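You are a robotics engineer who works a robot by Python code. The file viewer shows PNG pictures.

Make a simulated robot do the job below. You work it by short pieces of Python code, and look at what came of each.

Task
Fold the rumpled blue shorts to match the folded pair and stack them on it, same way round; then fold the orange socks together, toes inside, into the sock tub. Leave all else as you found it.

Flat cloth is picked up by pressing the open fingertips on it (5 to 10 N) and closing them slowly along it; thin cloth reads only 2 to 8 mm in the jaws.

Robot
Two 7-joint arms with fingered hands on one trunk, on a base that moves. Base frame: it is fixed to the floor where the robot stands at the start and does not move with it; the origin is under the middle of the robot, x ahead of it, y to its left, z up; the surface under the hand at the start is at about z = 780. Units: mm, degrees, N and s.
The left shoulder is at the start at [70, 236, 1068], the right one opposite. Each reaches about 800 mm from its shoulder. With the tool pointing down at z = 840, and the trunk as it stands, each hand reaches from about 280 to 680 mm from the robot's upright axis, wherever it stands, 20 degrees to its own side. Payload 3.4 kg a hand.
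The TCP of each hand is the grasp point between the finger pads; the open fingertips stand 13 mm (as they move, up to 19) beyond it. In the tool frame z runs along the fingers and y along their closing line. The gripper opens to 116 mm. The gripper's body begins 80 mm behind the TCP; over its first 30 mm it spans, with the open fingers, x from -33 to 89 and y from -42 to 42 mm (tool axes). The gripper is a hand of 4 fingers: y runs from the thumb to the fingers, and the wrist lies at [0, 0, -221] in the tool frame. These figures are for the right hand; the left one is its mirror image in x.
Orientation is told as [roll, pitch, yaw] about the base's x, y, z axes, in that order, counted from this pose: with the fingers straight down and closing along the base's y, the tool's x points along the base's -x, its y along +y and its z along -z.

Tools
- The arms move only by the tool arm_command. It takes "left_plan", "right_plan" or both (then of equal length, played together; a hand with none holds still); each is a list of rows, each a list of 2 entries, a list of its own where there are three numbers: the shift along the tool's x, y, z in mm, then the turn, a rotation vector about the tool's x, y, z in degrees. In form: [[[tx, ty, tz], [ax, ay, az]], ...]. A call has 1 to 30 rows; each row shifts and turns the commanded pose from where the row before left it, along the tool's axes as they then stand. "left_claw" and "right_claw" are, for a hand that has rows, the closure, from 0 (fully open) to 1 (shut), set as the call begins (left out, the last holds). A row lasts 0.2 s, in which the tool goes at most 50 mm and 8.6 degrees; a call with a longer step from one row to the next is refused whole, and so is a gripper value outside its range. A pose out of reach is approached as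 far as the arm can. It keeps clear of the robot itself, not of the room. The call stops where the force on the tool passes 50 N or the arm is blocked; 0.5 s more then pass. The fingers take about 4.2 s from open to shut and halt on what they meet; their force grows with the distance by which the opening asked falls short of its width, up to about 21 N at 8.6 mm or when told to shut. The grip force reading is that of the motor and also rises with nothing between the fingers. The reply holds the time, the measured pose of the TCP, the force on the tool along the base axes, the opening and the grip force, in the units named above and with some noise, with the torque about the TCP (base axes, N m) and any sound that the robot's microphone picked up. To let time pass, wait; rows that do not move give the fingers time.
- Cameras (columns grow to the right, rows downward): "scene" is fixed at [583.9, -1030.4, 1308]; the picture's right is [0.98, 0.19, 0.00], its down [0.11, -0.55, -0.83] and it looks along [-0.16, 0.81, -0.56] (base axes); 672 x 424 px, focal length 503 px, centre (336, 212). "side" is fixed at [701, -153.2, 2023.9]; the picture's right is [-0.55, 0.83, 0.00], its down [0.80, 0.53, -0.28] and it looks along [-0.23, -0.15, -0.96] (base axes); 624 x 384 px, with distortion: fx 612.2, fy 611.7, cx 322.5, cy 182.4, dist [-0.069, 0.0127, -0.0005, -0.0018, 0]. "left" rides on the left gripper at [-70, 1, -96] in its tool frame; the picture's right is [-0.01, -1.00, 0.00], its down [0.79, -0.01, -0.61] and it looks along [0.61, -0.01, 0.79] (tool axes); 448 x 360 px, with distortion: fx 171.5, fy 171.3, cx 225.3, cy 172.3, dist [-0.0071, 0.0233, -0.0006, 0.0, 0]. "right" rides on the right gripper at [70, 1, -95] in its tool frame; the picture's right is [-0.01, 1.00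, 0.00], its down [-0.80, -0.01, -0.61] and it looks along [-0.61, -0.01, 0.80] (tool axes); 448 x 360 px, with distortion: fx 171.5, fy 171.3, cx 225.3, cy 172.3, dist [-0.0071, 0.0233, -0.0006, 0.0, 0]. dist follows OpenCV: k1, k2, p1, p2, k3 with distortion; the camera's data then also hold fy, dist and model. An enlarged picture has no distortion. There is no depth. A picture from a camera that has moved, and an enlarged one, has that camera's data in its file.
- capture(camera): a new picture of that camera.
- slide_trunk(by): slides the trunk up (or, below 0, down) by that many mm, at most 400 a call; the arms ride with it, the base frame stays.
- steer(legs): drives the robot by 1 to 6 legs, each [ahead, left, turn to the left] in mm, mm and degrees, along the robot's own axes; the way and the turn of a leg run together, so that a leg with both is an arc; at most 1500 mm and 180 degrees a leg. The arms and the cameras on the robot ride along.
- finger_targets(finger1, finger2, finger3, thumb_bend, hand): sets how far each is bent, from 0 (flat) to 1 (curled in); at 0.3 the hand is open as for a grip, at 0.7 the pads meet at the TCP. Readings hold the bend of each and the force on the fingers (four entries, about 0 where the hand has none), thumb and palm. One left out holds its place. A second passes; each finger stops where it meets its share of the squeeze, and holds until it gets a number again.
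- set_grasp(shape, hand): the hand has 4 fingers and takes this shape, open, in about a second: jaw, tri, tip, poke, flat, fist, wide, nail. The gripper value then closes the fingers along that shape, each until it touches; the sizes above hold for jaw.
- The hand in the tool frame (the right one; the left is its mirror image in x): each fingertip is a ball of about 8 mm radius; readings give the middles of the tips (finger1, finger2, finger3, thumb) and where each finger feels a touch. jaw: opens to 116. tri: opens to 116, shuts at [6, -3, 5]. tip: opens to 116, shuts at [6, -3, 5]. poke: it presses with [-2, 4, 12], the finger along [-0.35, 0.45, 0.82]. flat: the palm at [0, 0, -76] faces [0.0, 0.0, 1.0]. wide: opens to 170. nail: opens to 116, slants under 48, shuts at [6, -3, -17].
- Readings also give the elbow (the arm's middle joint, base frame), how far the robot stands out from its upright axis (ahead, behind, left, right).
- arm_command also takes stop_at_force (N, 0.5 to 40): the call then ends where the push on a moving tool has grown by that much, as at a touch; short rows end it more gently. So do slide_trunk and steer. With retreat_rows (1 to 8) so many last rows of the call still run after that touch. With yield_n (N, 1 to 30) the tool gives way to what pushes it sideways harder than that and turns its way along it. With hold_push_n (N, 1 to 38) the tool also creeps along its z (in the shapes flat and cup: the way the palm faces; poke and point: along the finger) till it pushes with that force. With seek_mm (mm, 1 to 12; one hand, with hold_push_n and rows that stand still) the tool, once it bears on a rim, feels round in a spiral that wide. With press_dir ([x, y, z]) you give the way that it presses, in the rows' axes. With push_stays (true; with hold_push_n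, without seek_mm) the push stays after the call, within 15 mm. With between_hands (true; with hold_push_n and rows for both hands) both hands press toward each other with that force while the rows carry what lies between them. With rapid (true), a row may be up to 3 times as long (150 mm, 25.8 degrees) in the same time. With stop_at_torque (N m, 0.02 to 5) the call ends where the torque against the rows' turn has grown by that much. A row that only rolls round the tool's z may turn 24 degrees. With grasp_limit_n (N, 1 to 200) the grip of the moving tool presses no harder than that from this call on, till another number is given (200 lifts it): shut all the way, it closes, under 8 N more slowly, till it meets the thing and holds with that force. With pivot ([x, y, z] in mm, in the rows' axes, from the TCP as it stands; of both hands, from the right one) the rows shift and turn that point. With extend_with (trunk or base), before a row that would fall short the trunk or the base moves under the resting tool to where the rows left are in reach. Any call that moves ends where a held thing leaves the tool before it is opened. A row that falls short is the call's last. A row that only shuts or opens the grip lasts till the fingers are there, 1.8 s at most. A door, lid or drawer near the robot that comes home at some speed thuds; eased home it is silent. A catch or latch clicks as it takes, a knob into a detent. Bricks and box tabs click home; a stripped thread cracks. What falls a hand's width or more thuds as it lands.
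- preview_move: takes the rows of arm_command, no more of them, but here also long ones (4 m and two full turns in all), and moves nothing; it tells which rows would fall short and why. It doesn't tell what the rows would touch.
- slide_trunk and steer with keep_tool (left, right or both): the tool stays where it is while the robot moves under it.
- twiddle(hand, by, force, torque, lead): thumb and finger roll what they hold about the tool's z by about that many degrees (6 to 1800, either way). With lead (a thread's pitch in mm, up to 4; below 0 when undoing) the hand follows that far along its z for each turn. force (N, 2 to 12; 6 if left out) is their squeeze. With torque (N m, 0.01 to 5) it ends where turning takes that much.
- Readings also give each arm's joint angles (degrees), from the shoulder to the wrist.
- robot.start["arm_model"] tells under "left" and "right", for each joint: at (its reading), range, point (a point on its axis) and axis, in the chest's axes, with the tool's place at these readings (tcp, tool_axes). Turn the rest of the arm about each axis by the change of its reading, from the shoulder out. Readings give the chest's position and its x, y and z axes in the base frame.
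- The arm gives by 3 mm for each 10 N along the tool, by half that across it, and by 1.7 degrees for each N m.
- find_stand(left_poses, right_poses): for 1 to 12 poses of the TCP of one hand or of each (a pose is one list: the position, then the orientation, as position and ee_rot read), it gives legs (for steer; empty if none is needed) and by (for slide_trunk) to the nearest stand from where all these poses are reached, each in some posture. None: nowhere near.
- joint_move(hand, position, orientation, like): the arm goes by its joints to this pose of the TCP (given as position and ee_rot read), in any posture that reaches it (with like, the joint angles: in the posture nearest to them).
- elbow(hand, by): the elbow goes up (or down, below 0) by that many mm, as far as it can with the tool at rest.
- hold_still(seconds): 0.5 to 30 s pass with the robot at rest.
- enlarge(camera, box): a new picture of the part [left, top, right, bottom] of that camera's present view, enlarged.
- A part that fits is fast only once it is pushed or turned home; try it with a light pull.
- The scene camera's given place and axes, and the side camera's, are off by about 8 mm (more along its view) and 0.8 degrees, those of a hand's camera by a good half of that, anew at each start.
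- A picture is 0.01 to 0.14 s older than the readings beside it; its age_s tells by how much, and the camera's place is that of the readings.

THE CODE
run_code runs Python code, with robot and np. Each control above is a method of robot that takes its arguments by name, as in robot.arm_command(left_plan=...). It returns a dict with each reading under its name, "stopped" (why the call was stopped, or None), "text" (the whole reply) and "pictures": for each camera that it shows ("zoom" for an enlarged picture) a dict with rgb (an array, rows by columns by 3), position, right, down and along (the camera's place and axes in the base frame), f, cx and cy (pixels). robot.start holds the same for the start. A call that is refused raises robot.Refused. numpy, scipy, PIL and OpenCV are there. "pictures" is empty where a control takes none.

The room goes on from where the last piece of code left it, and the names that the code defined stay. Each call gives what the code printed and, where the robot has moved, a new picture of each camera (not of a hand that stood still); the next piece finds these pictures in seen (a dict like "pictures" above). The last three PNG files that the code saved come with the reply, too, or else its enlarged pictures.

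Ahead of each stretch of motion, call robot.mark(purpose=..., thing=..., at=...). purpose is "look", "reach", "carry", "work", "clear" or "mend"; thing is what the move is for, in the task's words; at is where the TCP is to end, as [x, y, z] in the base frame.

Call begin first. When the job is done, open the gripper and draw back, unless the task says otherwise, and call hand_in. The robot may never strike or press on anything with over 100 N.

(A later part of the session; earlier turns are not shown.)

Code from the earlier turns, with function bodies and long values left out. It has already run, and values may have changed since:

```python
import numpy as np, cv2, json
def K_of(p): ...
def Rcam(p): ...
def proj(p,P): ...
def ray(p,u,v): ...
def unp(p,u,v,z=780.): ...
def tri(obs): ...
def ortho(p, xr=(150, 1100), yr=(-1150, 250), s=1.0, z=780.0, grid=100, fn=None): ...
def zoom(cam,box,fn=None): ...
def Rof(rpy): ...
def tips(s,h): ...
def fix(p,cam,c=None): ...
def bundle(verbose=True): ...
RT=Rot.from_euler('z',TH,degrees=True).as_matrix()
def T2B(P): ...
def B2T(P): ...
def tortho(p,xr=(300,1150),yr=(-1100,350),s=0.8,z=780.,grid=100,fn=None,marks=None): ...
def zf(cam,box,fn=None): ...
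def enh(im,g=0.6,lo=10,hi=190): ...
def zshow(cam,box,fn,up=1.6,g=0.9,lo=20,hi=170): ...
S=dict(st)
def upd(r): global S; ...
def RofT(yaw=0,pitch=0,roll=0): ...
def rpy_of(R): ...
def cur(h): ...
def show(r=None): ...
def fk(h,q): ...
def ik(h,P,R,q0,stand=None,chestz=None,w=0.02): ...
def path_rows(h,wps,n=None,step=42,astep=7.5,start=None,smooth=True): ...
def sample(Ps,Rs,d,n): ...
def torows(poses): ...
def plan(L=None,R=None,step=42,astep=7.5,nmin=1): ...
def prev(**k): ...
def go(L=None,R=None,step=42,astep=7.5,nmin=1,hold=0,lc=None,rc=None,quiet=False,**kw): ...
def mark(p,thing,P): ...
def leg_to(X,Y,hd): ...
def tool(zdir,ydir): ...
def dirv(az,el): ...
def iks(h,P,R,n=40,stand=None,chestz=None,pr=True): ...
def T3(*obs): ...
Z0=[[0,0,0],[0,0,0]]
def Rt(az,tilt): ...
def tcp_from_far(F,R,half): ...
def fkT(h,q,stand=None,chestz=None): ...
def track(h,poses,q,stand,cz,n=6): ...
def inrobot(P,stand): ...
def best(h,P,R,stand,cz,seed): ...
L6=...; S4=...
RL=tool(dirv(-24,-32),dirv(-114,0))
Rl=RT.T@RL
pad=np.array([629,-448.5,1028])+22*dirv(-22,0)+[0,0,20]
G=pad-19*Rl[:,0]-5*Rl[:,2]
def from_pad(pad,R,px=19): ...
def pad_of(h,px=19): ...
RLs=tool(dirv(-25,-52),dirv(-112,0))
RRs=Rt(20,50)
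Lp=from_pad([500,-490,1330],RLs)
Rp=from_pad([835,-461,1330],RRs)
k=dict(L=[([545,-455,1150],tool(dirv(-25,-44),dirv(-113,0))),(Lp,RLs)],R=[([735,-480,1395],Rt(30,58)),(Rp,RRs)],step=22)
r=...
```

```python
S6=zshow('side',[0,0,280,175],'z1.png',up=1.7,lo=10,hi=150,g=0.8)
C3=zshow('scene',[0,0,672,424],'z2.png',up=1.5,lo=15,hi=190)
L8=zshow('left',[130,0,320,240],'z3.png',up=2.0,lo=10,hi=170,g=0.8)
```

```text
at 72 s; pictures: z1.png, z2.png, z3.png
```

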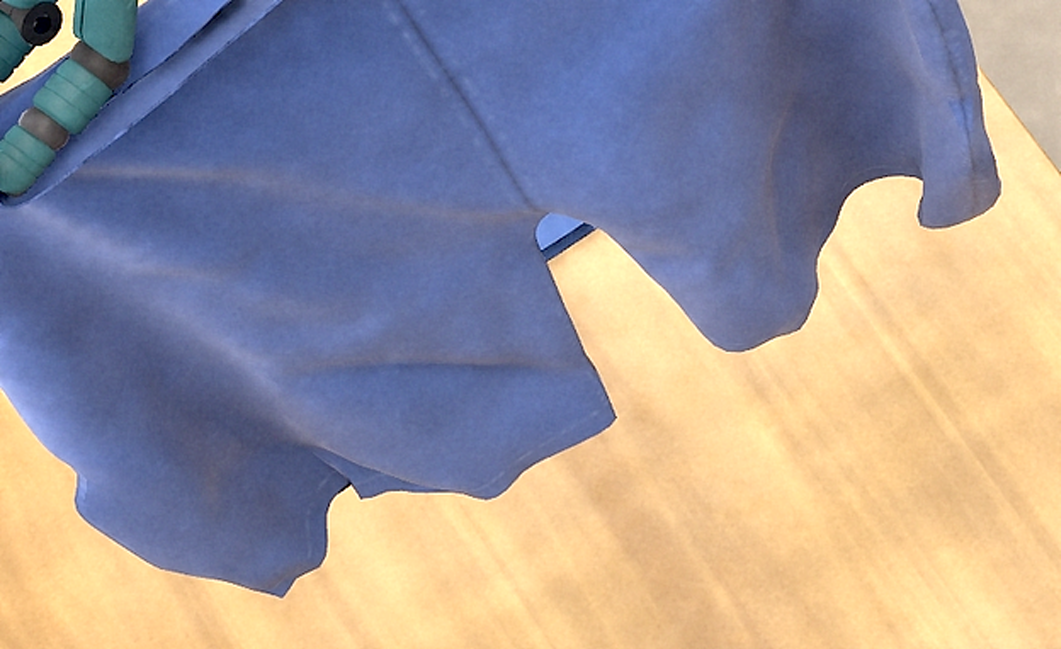

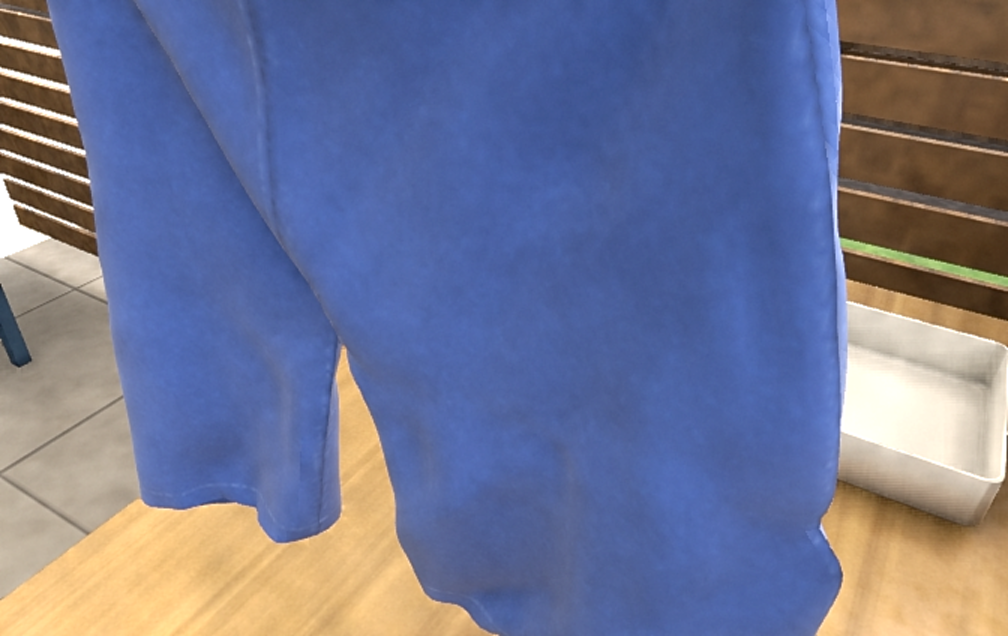

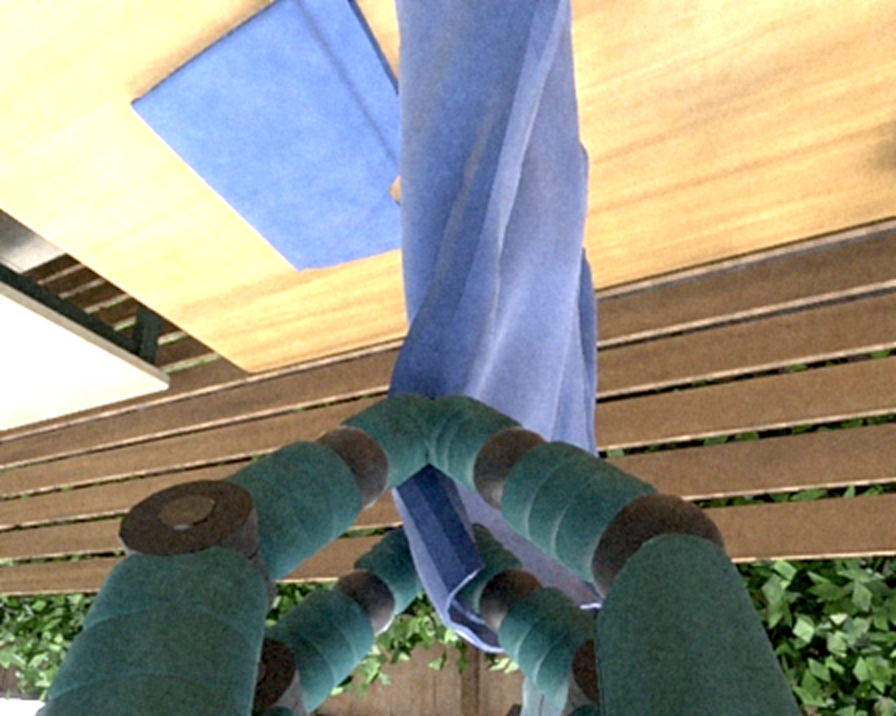

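```python
T3((S6,545,213,1.7),(C3,343,343,1.5))
T3((S6,735,350,1.7),(C3,322,532,1.5))
T3((S6,995,195,1.7),(C3,143,503,1.5))
T3((S6,615,418,1.7),(C3,428,597,1.5))
for z in (800,830,860):
    print(z,[B2T(unp(S6,u/1.7,v/1.7,z)).round()[:2].tolist() for u,v in [(80,505),(283,597),(362,497),(490,497),(615,418),(735,350),(805,328),(880,178),(925,225),(997,195)]])
```

```text
[ 676.  -501.4 1067.3] [[-0.3, 0.7], [-0.6, -0.1]]
[ 621.5 -489.4  871.4] [[1.0, -2.2], [2.2, 0.6]]
[ 434.1 -513.7  817.3] [[0.4, -1.6], [1.5, 0.4]]
[ 706.4 -492.   864.2] [[-3.3, 5.5], [-5.8, -1.5]]
800 [[988.0, -663.0], [917.0, -542.0], [849.0, -571.0], [787.0, -527.0], [700.0, -528.0], [618.0, -525.0], [576.0, -512.0], [483.0, -572.0], [478.0, -529.0], [431.0, -520.0]]
830 [[982.0, -644.0], [912.0, -527.0], [846.0, -554.0], [785.0, -512.0], [701.0, -513.0], [620.0, -509.0], [579.0, -497.0], [489.0, -555.0], [484.0, -513.0], [437.0, -505.0]]
860 [[975.0, -625.0], [907.0, -511.0], [842.0, -538.0], [783.0, -496.0], [701.0, -497.0], [623.0, -494.0], [582.0, -482.0], [495.0, -539.0], [490.0, -498.0], [444.0, -490.0]]
at 72 s; pictures: none, as the robot has not moved
```

```python
SK=5.
def pads(cx,cy,z,w=326,sk=None):
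    d=dirv(SK if sk is None else sk,0)*w/2;c=np.array([cx,cy,z],float);return c-d,c+d
def both(seq):
    L=[];R=[]
    for cx,cy,z,w,Rl,Rr in seq:
        a_,b_=pads(cx,cy,z,w);L.append((from_pad(a_,Rl),Rl));R.append((from_pad(b_,Rr),Rr))
    return dict(L=L,R=R)
RL1=tool([0.55,-0.45,-0.70],[-0.2,-0.9,0.4])
RL2=tool([0.45,-0.45,-0.77],[0,-0.86,0.5])
for y0 in(-720,-680,-650):
    k=both([(690,y0,1325,329,RL1,Rt(20,50)),(680,y0+100,1255,329,RL1,Rt(20,50)),(660,-400,1060,329,RL2,Rt(25,45))])
    print(y0);r=prev(**k)
```

```text
-720
16 rows: left hand would fall short: row 3, 4, 5, 6 (row 3: the arm would meet the robot's body; short by 5.0 mm and 1.0 degrees; another posture of the arm reaches the last pose; with extend_with the robot looks for a place from which the rows are in reach)
left fingertips at the last pose, as now bent (base frame): [[278.0, -565.0, 1047.0], [312.0, -571.0, 1063.0], [317.0, -559.0, 1055.0], [281.0, -557.0, 1044.0]]
right fingertips at the last pose, as now bent (base frame): [[642.0, -656.0, 1067.0], [644.0, -694.0, 1069.0], [633.0, -695.0, 1057.0], [630.0, -658.0, 1057.0]]
-680
15 rows: left hand would fall short: row 4, 5 (row 4: the arm would meet the robot's body; short by 36.0 mm and 4.0 degrees; another posture of the arm reaches the last pose; with extend_with the robot looks for a place from which the rows are in reach)
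left fingertips at the last pose, as now bent (base frame): [[278.0, -565.0, 1047.0], [312.0, -571.0, 1063.0], [317.0, -559.0, 1055.0], [281.0, -557.0, 1044.0]]
right fingertips at the last pose, as now bent (base frame): [[641.0, -656.0, 1067.0], [644.0, -694.0, 1069.0], [633.0, -695.0, 1057.0], [630.0, -658.0, 1057.0]]
-650
14 rows: left hand would fall short: row 4 (row 4: the arm would meet the robot's body; short by 29.0 mm and 4.0 degrees; another posture of the arm reaches the last pose; with extend_with the robot looks for a place from which the rows are in reach)
left fingertips at the last pose, as now bent (base frame): [[279.0, -565.0, 1047.0], [313.0, -571.0, 1063.0], [318.0, -559.0, 1055.0], [281.0, -557.0, 1044.0]]
right fingertips at the last pose, as now bent (base frame): [[641.0, -656.0, 1067.0], [644.0, -694.0, 1069.0], [633.0, -695.0, 1057.0], [630.0, -658.0, 1057.0]]
at 75 s; pictures: scene, side
```

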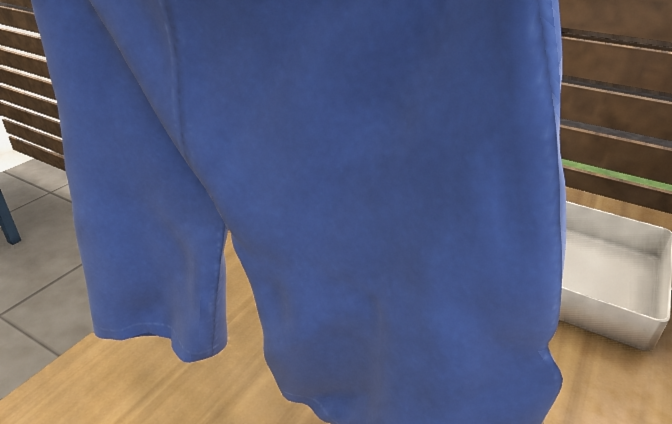

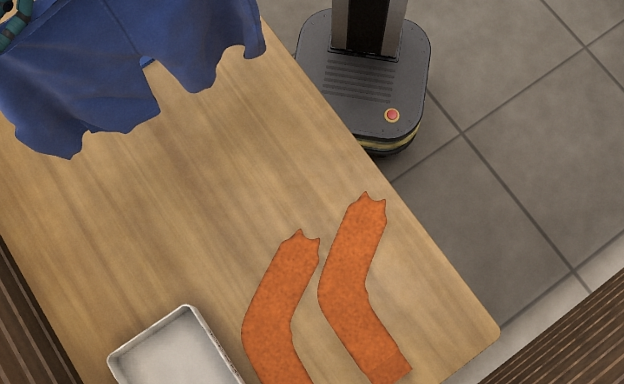

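```python
def pv(seq,label=''):
    k=both(seq);pl=plan(**k,step=60,astep=12)
    r=robot.preview_move(**pl);print(label,len(pl['left_plan']),'rows:',r['text'].split('\nleft fingertips')[0][:420])
pv([(655,-330,1160,329,RL1,Rt(25,50))],'a')
pv([(648,-245,1100,329,RL1,Rt(30,50))],'b')
pv([(648,-200,1050,329,RL1,Rt(35,50))],'c')
pv([(648,-245,1100,329,RL1,Rt(30,50)),(590,-430,1250,329,RL1,Rt(30,50)),(565,-170,970,329,RL2,Rt(35,40))],'d')
pv([(648,-245,1100,329,RL1,Rt(30,50)),(590,-400,1100,329,RL1,Rt(30,50)),(540,-220,830,329,RL2,Rt(35,40))],'e')
```

```text
a 4 rows: every row is in reach
b 6 rows: right hand would fall short: row 6 (row 6: joint 1, 2 at its end (1 is at the shoulder); short by 8.0 mm and 0.0 degrees; another posture of the arm reaches the last pose; with extend_with the robot looks for a place from which the rows are in reach)
c 7 rows: right hand would fall short: row 6, 7 (row 6: joint 1, 2 at its end (1 is at the shoulder); short by 15.0 mm and 0.0 degrees; another posture of the arm reaches the last pose; with extend_with the robot looks for a place from which the rows are in reach)
d 16 rows: right hand would fall short: row 15, 16 (row 15: joint 1, 2 at its end (1 is at the shoulder); short by 58.0 mm and 2.0 degrees; another posture of the arm reaches the last pose; with extend_with the robot looks for a place from which the rows are in reach)
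e 14 rows: right hand would fall short: row 12, 13, 14 (row 12: joint 1, 2 at its end (1 is at the shoulder); short by 49.0 mm and 2.0 degrees; another posture of the arm reaches the last pose; with extend_with the robot looks for a place from which the rows are in reach)
at 79 s; pictures: scene, side
```

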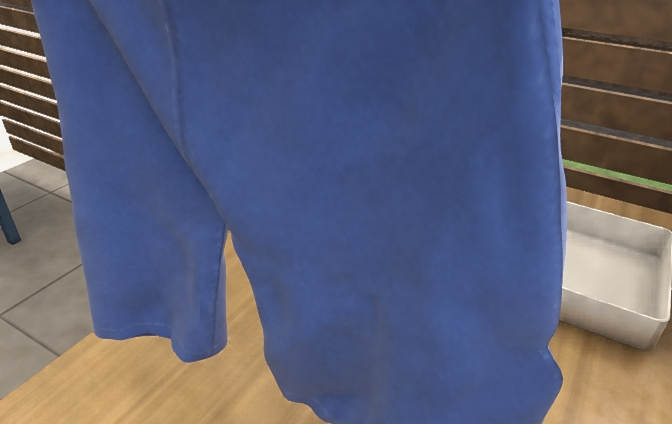

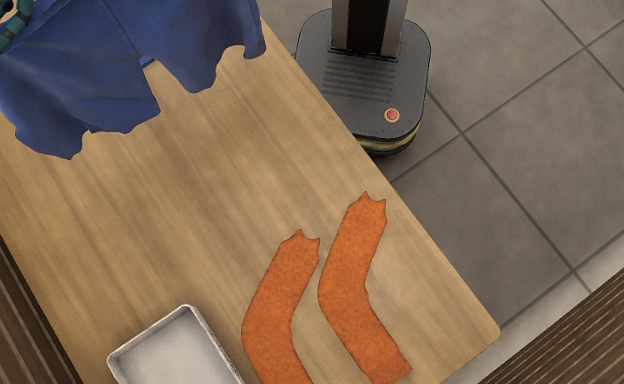

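```python
pv([(655,-345,1140,329,RL1,Rt(25,50)),(630,-310,1060,329,RL2,Rt(35,42))],'f')
pv([(650,-345,1140,329,RL1,Rt(25,50)),(620,-310,1060,329,RL2,Rt(30,35))],'g')
mark('carry','shorts to the start of the lay-down',[835,-719,1333])
lg=leg_to(101,-804,45.1);print(lg)
r=upd(robot.steer(legs=[lg]));show(r)
```

```text
f 6 rows: every row is in reach
g 6 rows: every row is in reach
[-170.2140760394468, -169.5710323253256, 0.0]
t 83.8 robot T [  95. -800.] 45.3 chest z 1267.0
left T [ 483.9 -722.3 1321.8] rpyT [  1.8  37.6 157.8] F [ 7.5 -0.6 -0.9] w 0.0 gf 21.1 ff [0.0, 0.0, 0.0, 0.0, 0.1, 0.0] q [126.9, 0.4, -79.7, 89.6, -69.7, 64.7, 120.2] el [ 150. -452. 1435.]
right T [ 834.7 -717.2 1333.9] rpyT [ 49.9   0.4 -69.9] F [-7.1 -0.  -1. ] w 0.0 gf 21.7 ff [0.1, 0.0, 0.1, 0.0, 0.0, 0.0] q [-8.6, 129.6, 18.0, 93.1, 94.3, -55.9, 49.2] el [  498. -1026.  1442.]
at 84 s; pictures: scene, right, left, side
```

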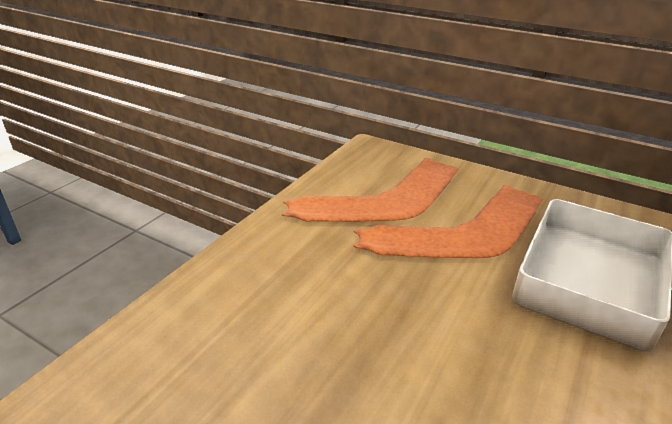

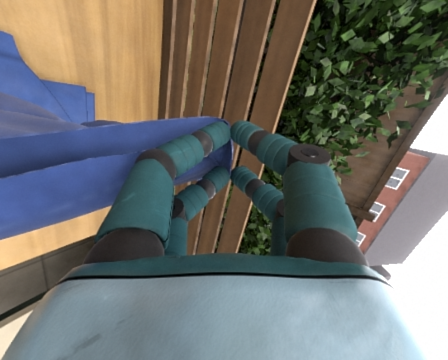

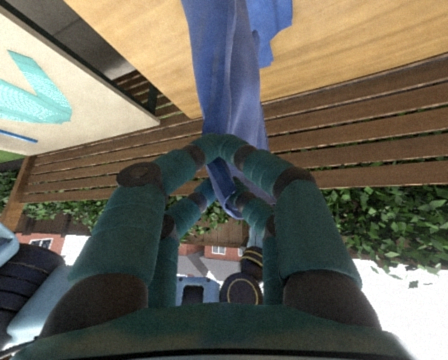

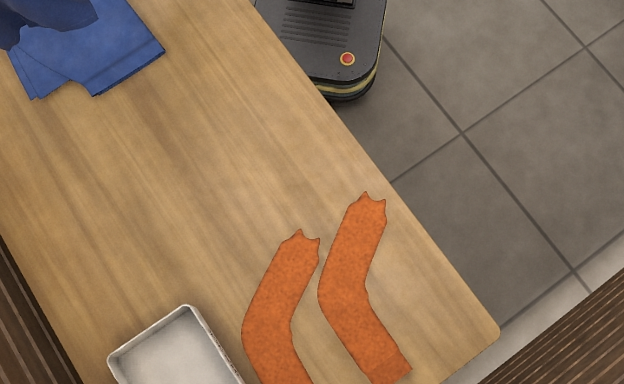

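```python
r=upd(robot.hold_still(seconds=2.5))
k=both([(666,-705,1298,329,tool([0.55,-0.33,-0.76],[-0.3,-0.92,0.15]),Rt(21,50)),(660,-630,1235,329,RL1,Rt(23,50)),(650,-555,1150,329,RL1,Rt(25,50))])
r=prev(**k,step=32)
if 'short' not in r['text']:
    mark('work','lay the shorts out flat',k['R'][-1][0])
    r=go(**k,step=32)
```

```text
8 rows: every row is in reach
left fingertips at the last pose, as now bent (base frame): [[217.0, -702.0, 1129.0], [246.0, -712.0, 1152.0], [254.0, -701.0, 1145.0], [221.0, -694.0, 1126.0]]
right fingertips at the last pose, as now bent (base frame): [[574.0, -795.0, 1158.0], [576.0, -833.0, 1159.0], [567.0, -834.0, 1147.0], [564.0, -797.0, 1148.0]]
t 93.2 robot T [  95. -800.] 45.3 chest z 1267.6
left T [ 467.4 -568.2 1142.6] rpyT [  30.1   35.8 -174.5] F [ 4.1 -0.7  0.4] w 0.0 gf 20.8 ff [0.0, 0.1, 0.0, 0.0, 0.1, 0.0] q [98.6, 30.9, -93.4, 109.1, -76.1, 43.4, 115.3] el [  71. -330. 1303.]
right T [ 816.9 -559.4 1153.3] rpyT [ 50.1   0.1 -65.1] F [-4.2  0.7 -0.9] w 0.0 gf 20.7 ff [0.1, 0.1, 0.1, 0.1, 0.1, 0.0] q [-49.7, 140.0, 36.6, 89.8, 67.5, -45.7, 81.4] el [ 558. -905. 1393.]
at 94 s; pictures: scene, right, left, side
```

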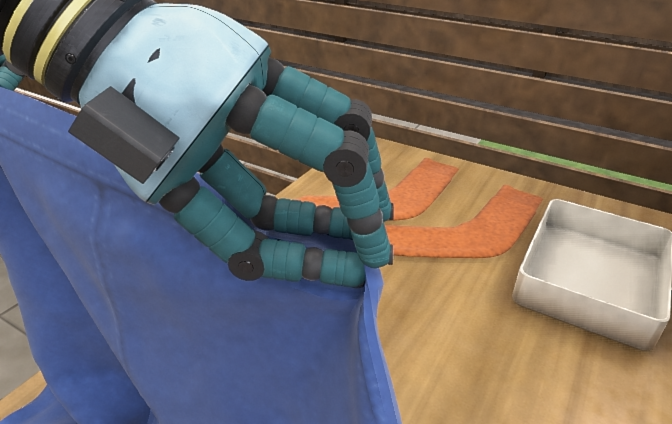

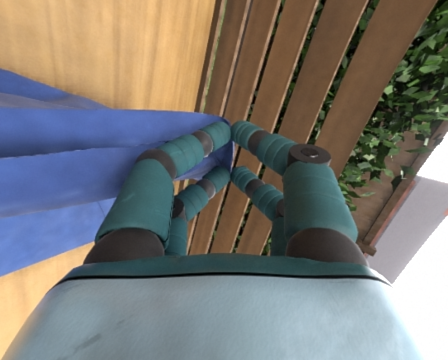

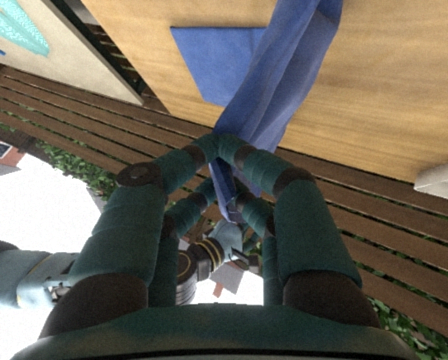

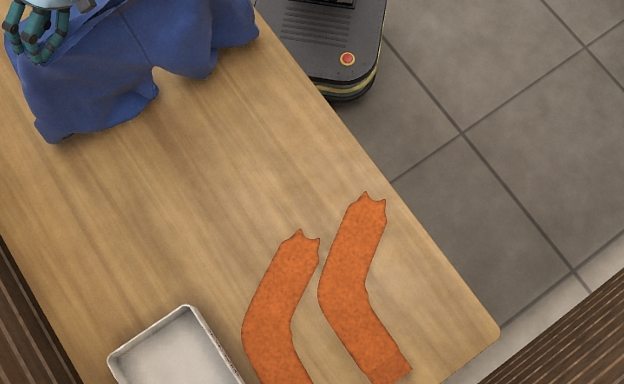

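```python
S7=zshow('side',[0,0,280,175],'z1.png',up=1.7,lo=10,hi=150,g=0.8)
L9=zshow('left',[150,0,400,150],'z2.png',up=2.0,lo=10,hi=170,g=0.8)
tortho(S7,xr=(350,1100),yr=(-1000,-300),s=1.2,fn='o1.png',z=790)
```

```text
at 96 s; pictures: z1.png, z2.png, o1.png
```

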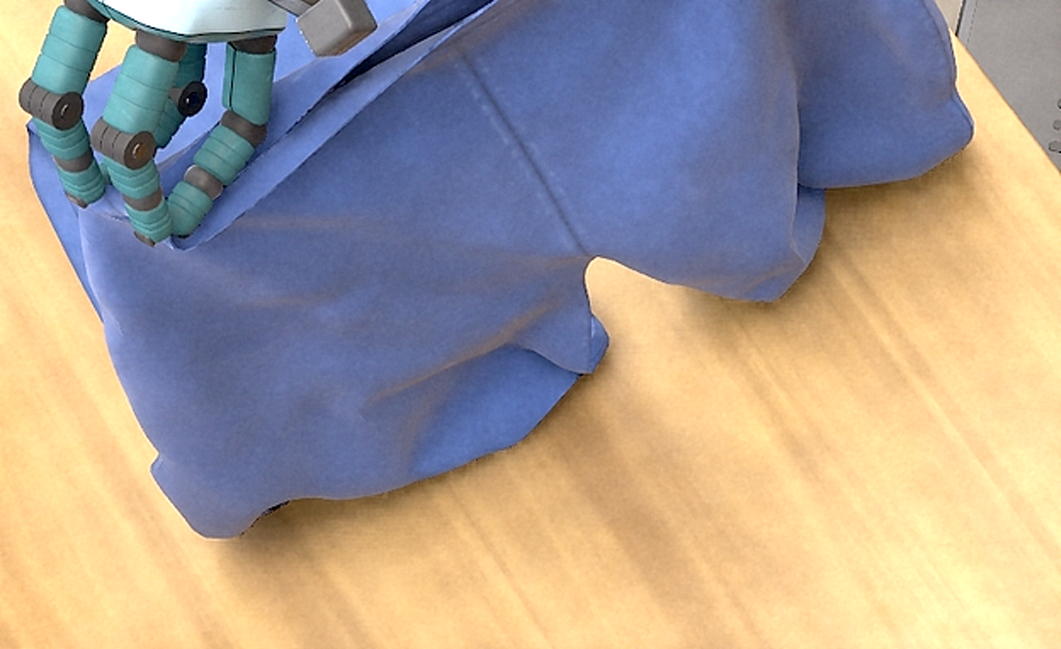

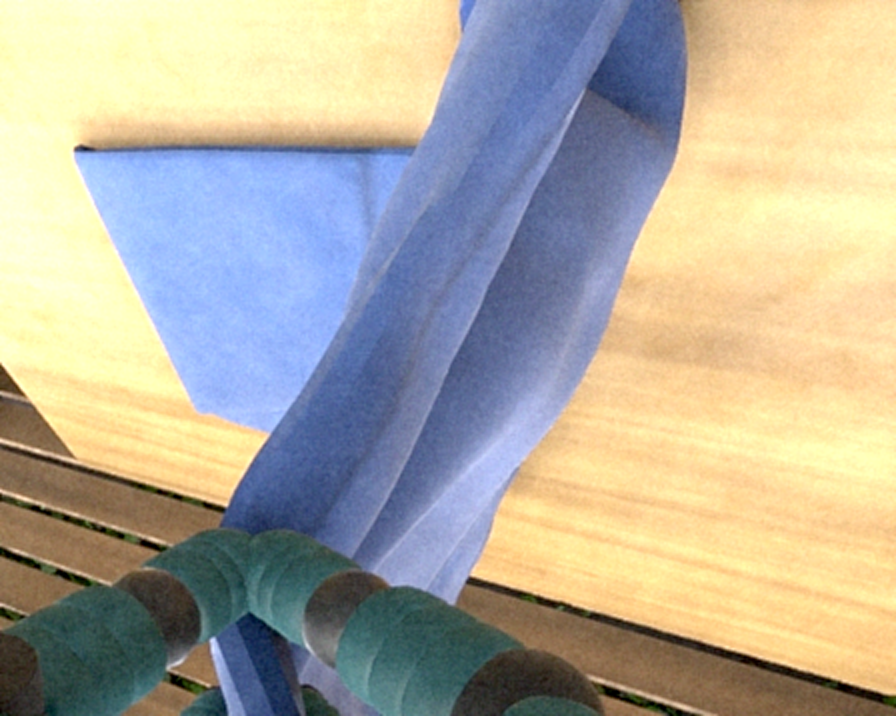

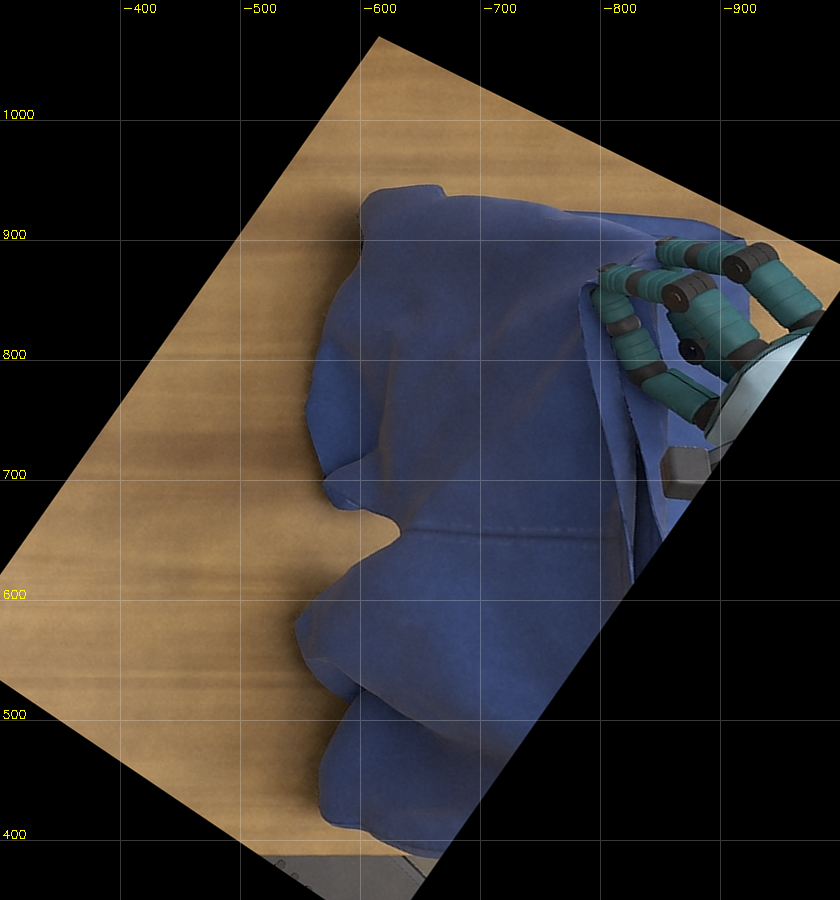

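```python
mark('work','lay the shorts out flat',[810,-450,1153])
r=upd(robot.steer(legs=[leg_to(90,-690,45.2)]));show(r)
S7=zshow('side',[0,0,300,190],'z1.png',up=1.7,lo=10,hi=150,g=0.8)
L9=zshow('left',[130,0,380,150],'z2.png',up=2.0,lo=10,hi=170,g=0.8)
```

```text
t 98.0 robot T [  90. -690.] 44.9 chest z 1267.6
left T [ 464.  -459.1 1142.7] rpyT [  30.    35.7 -174.7] F [ 4.2 -0.  -1.5] w 0.0 gf 20.6 ff [0.0, 0.0, 0.0, 0.1, 0.1, 0.1] q [98.7, 30.7, -93.4, 108.9, -76.1, 43.5, 115.4] el [  68. -219. 1304.]
right T [ 813.9 -451.3 1153.3] rpyT [ 49.8   0.2 -65.2] F [-3.3  0.9 -0.6] w 0.0 gf 21.0 ff [0.0, 0.0, 0.0, 0.0, 0.0, 0.1] q [-49.8, 140.0, 36.7, 89.4, 68.2, -45.6, 80.7] el [ 553. -794. 1393.]
at 100 s; pictures: scene, right, left, side, z1.png, z2.png
```

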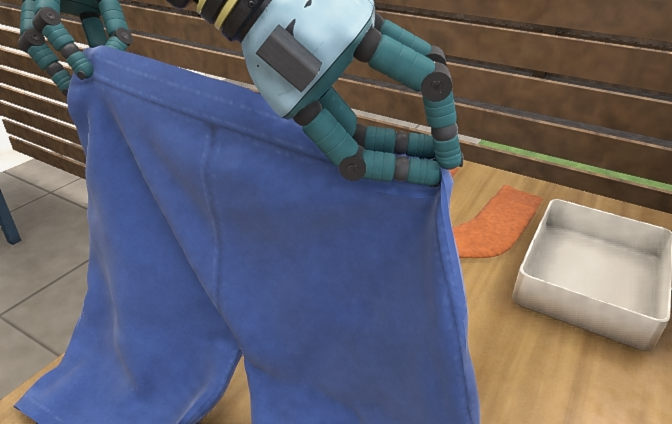

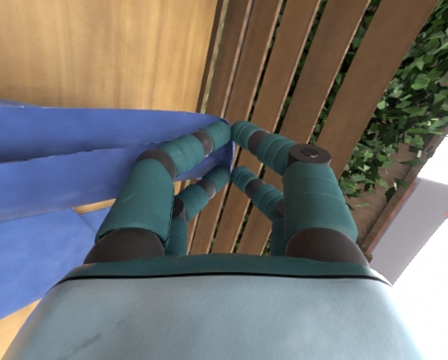

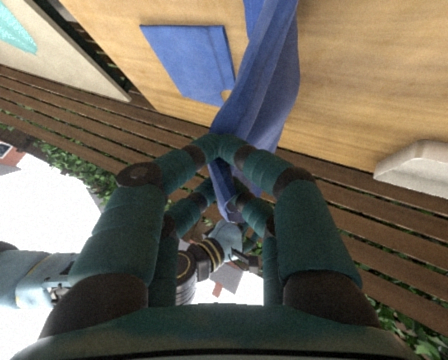

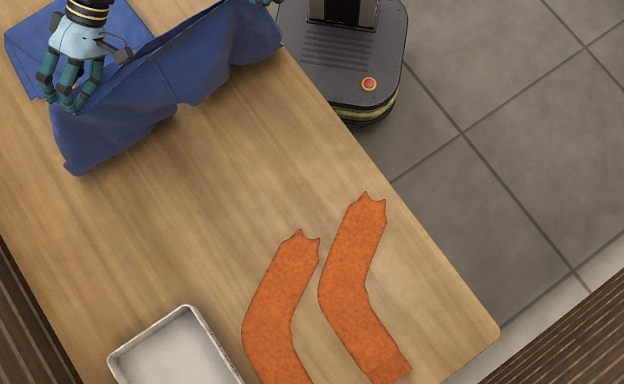

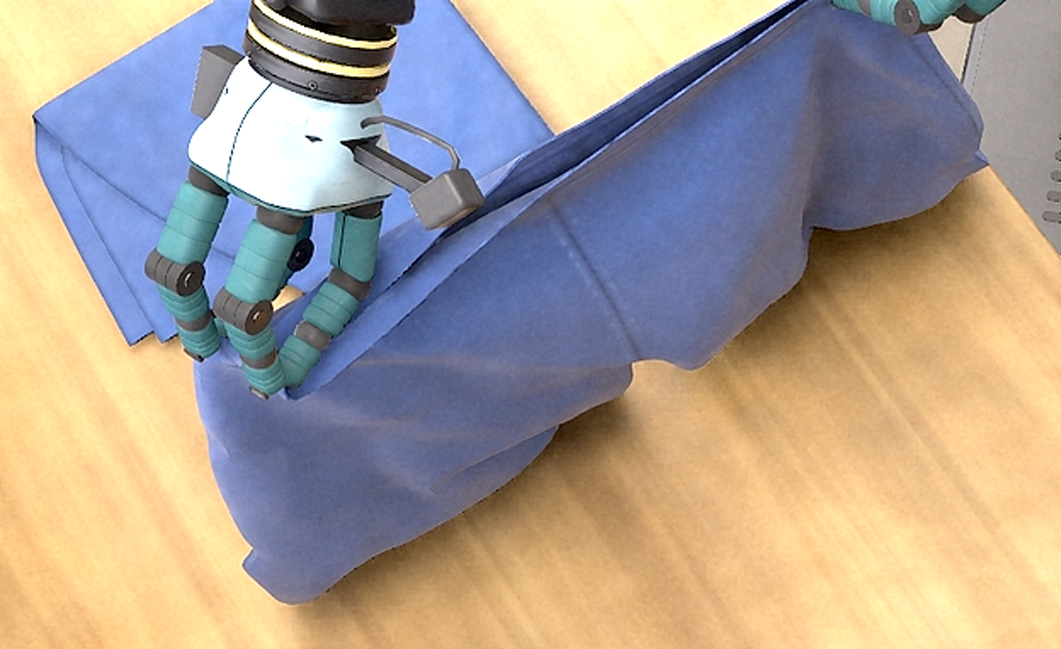

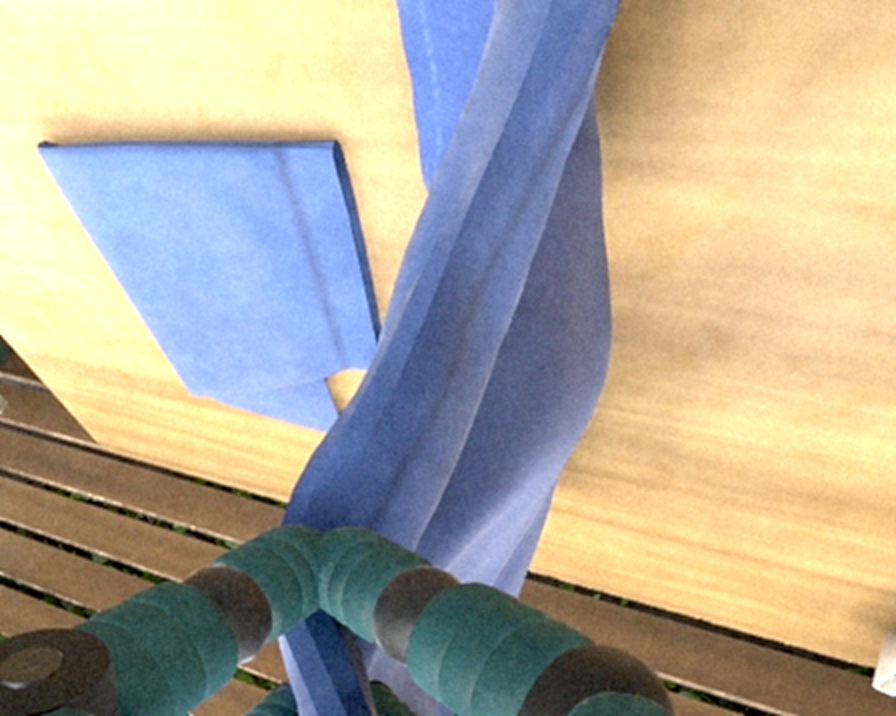

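```python
for dy,dz in[(275,260),(250,260),(290,250)]:
    pv([(647,-447-dy,1150,329,RL1,Rt(25,50)),(647,-447-dy,1150+dz,329,RL1,Rt(25,50)),(622,-140-dy,808+dz,329,RL2,Rt(30,35))],f'{dy},{dz} base first')
    pv([(647,-447,1150+dz,329,RL1,Rt(25,50)),(647,-447-dy,1150+dz,329,RL1,Rt(25,50)),(622,-140-dy,808+dz,329,RL2,Rt(30,35))],f'{dy},{dz} trunk first')
```

```text
275,260 base first 17 rows: every row is in reach
275,260 trunk first 17 rows: every row is in reach
250,260 base first 17 rows: right hand would fall short: row 17 (row 17: joint 1, 2 at its end (1 is at the shoulder); short by 20.0 mm and 1.0 degrees; another posture of the arm reaches the last pose; with extend_with the robot looks for a place from which the rows are in reach)
250,260 trunk first 17 rows: right hand would fall short: row 17 (row 17: joint 1, 2 at its end (1 is at the shoulder); short by 20.0 mm and 1.0 degrees; another posture of the arm reaches the last pose; with extend_with the robot looks for a place from which the rows are in reach)
290,250 base first 17 rows: every row is in reach
290,250 trunk first 17 rows: every row is in reach
at 100 s; pictures: scene, side
```

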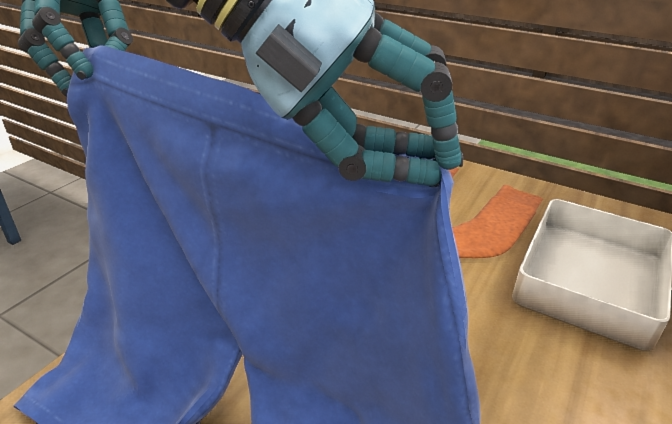

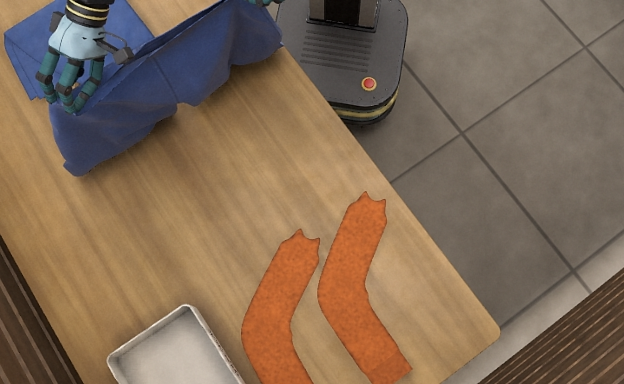

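```python
mark('work','lay the shorts out flat',[790,-140,810])
r=upd(robot.slide_trunk(by=-255,keep_tool='both'));show(r)
if not r['stopped']:
    r=upd(robot.steer(legs=[leg_to(90,-405,45)],keep_tool='both'));show(r)
k=both([(634,-285,985,329,RL1,Rt(27,43)),(623,-150,835,329,RL2,Rt(30,34)),(622,-138,812,327,RL2,Rt(30,32))])
r=prev(**k,step=32)
```

```text
t 104.0 robot T [  90. -690.] 44.9 chest z 1013.0
left T [ 464.2 -459.2 1142.7] rpyT [  30.    35.6 -174.8] F [ 3.1 -0.1 -0.3] w 0.0 gf 21.2 ff [0.0, 0.0, 0.1, 0.0, 0.0, 0.1] q [119.4, 19.6, -75.0, 80.6, -54.0, 72.8, 112.4] el [  91. -267. 1151.]
right T [ 813.  -450.  1153.6] rpyT [ 49.8   0.2 -65.2] F [-3.6  0.9 -0.6] w 0.0 gf 20.8 ff [0.0, 0.1, 0.0, 0.0, 0.1, 0.0] q [-46.6, 146.4, 68.5, 58.1, 85.2, -74.1, 41.6] el [ 531. -771. 1172.]
t 111.0 robot T [  90. -405.] 45.1 chest z 1012.4
left T [ 461.7 -457.3 1142. ] rpyT [  30.    35.6 -174.7] F [ 4.1 -0.3  0. ] w 0.0 gf 21.0 ff [0.0, 0.0, 0.1, 0.0, 0.0, 0.1] q [138.5, -12.4, -74.1, 75.0, -56.8, 58.7, 142.1] el [ 151. -131. 1213.]
right T [ 810.8 -449.3 1153.5] rpyT [ 49.8   0.2 -65.1] F [-2.8  0.9 -0.7] w 0.0 gf 21.4 ff [0.1, 0.1, 0.1, 0.0, 0.0, 0.0] q [-21.9, 100.1, 68.4, 89.8, 78.3, -90.5, 22.7] el [ 520. -683. 1077.]
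15 rows: every row is in reach
left fingertips at the last pose, as now bent (base frame): [[338.0, -308.0, 799.0], [373.0, -313.0, 814.0], [377.0, -302.0, 806.0], [341.0, -299.0, 796.0]]
right fingertips at the last pose, as now bent (base frame): [[699.0, -395.0, 817.0], [704.0, -433.0, 818.0], [692.0, -435.0, 810.0], [686.0, -398.0, 810.0]]
at 111 s; pictures: scene, side
```

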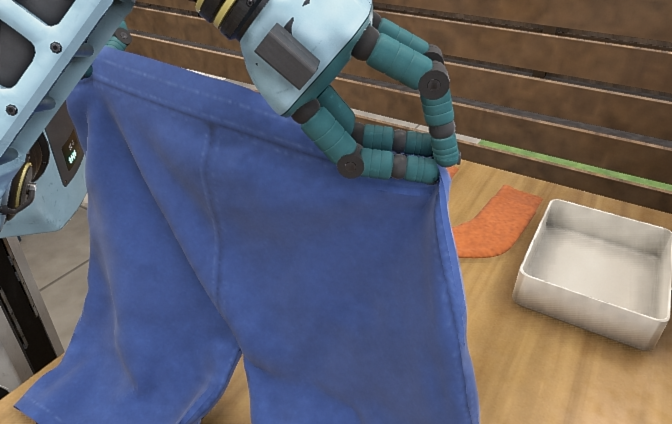

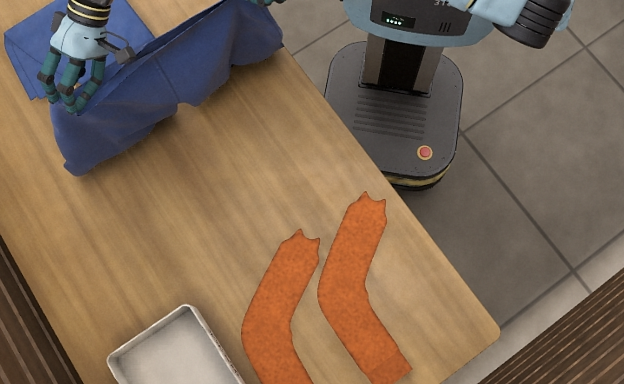

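```python
r=go(**k,step=32)
S8=zf('side',[60,0,420,300],'z1.png')
tortho(S8,xr=(330,1050),yr=(-750,0),s=1.3,fn='o1.png',z=784,grid=50)
```

```text
t 115.1 robot T [  90. -405.] 45.1 chest z 1012.5
left T [ 439.7 -154.1  808. ] rpyT [  33.1   22.8 -166. ] F [ 2.5 -1.3 -0.6] w 0.0 gf 20.9 ff [0.0, 0.0, 0.0, 0.0, 0.1, 0.1] q [99.5, 30.2, -105.9, 106.9, -70.2, 39.5, 118.7] el [  66.   67. 1046.]
right T [ 792.3 -141.7  816.3] rpyT [ 32.4  -0.2 -60.2] F [-0.6  0.8  0.6] w 0.0 gf 21.2 ff [0.0, 0.1, 0.0, 0.0, 0.0, 0.0] q [-65.8, 143.7, 47.7, 73.6, 89.8, -48.8, 55.0] el [ 565. -469. 1091.]
at 116 s; pictures: scene, right, left, side, z1.png, o1.png
```

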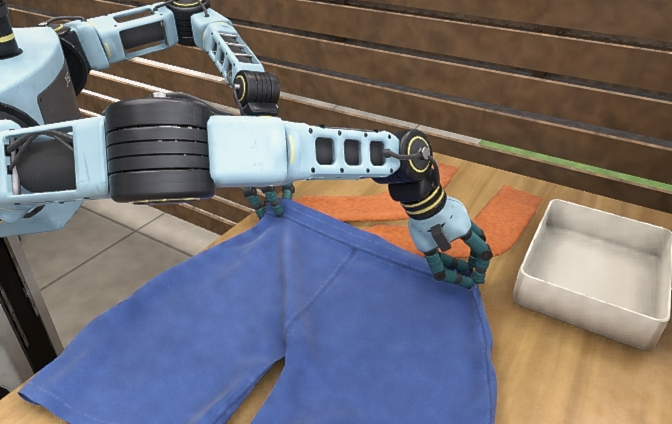

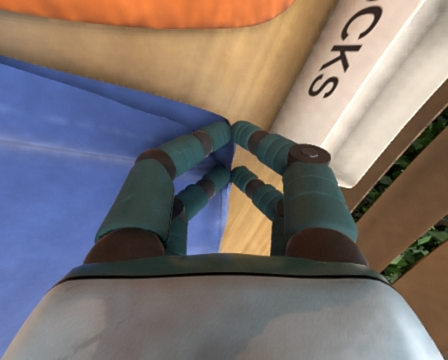

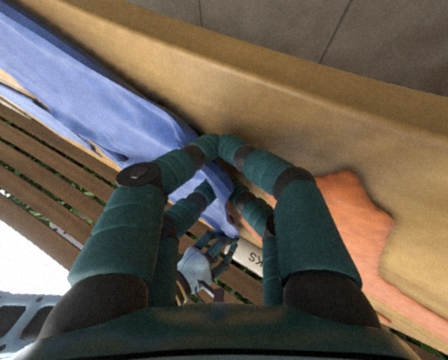

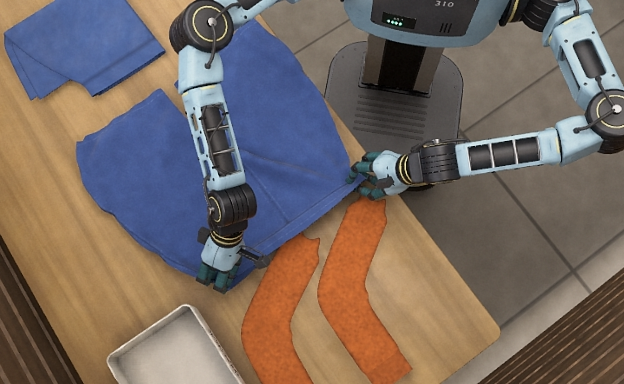

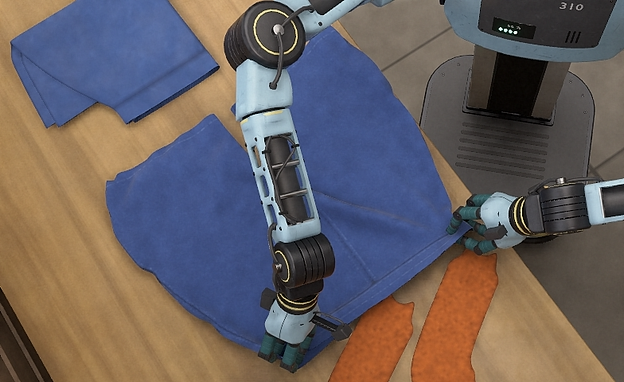

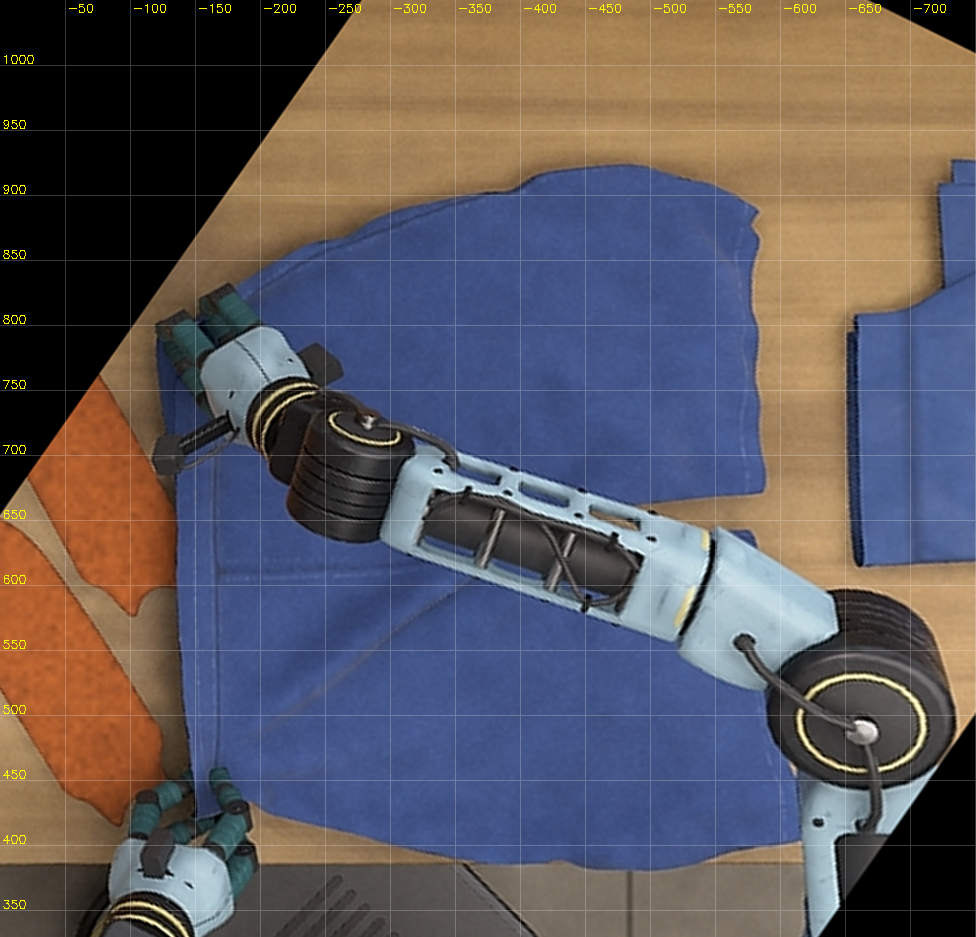

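```python
S9=zshow('side',[65,110,185,230],'z1.png',up=1.7,lo=10,hi=150,g=0.8)
C4=zshow('scene',[0,250,280,424],'z2.png',up=1.5,lo=15,hi=200)
C5=zshow('scene',[340,250,560,424],'z3.png',up=1.5,lo=15,hi=200)
```

```text
at 119 s; pictures: z1.png, z2.png, z3.png
```

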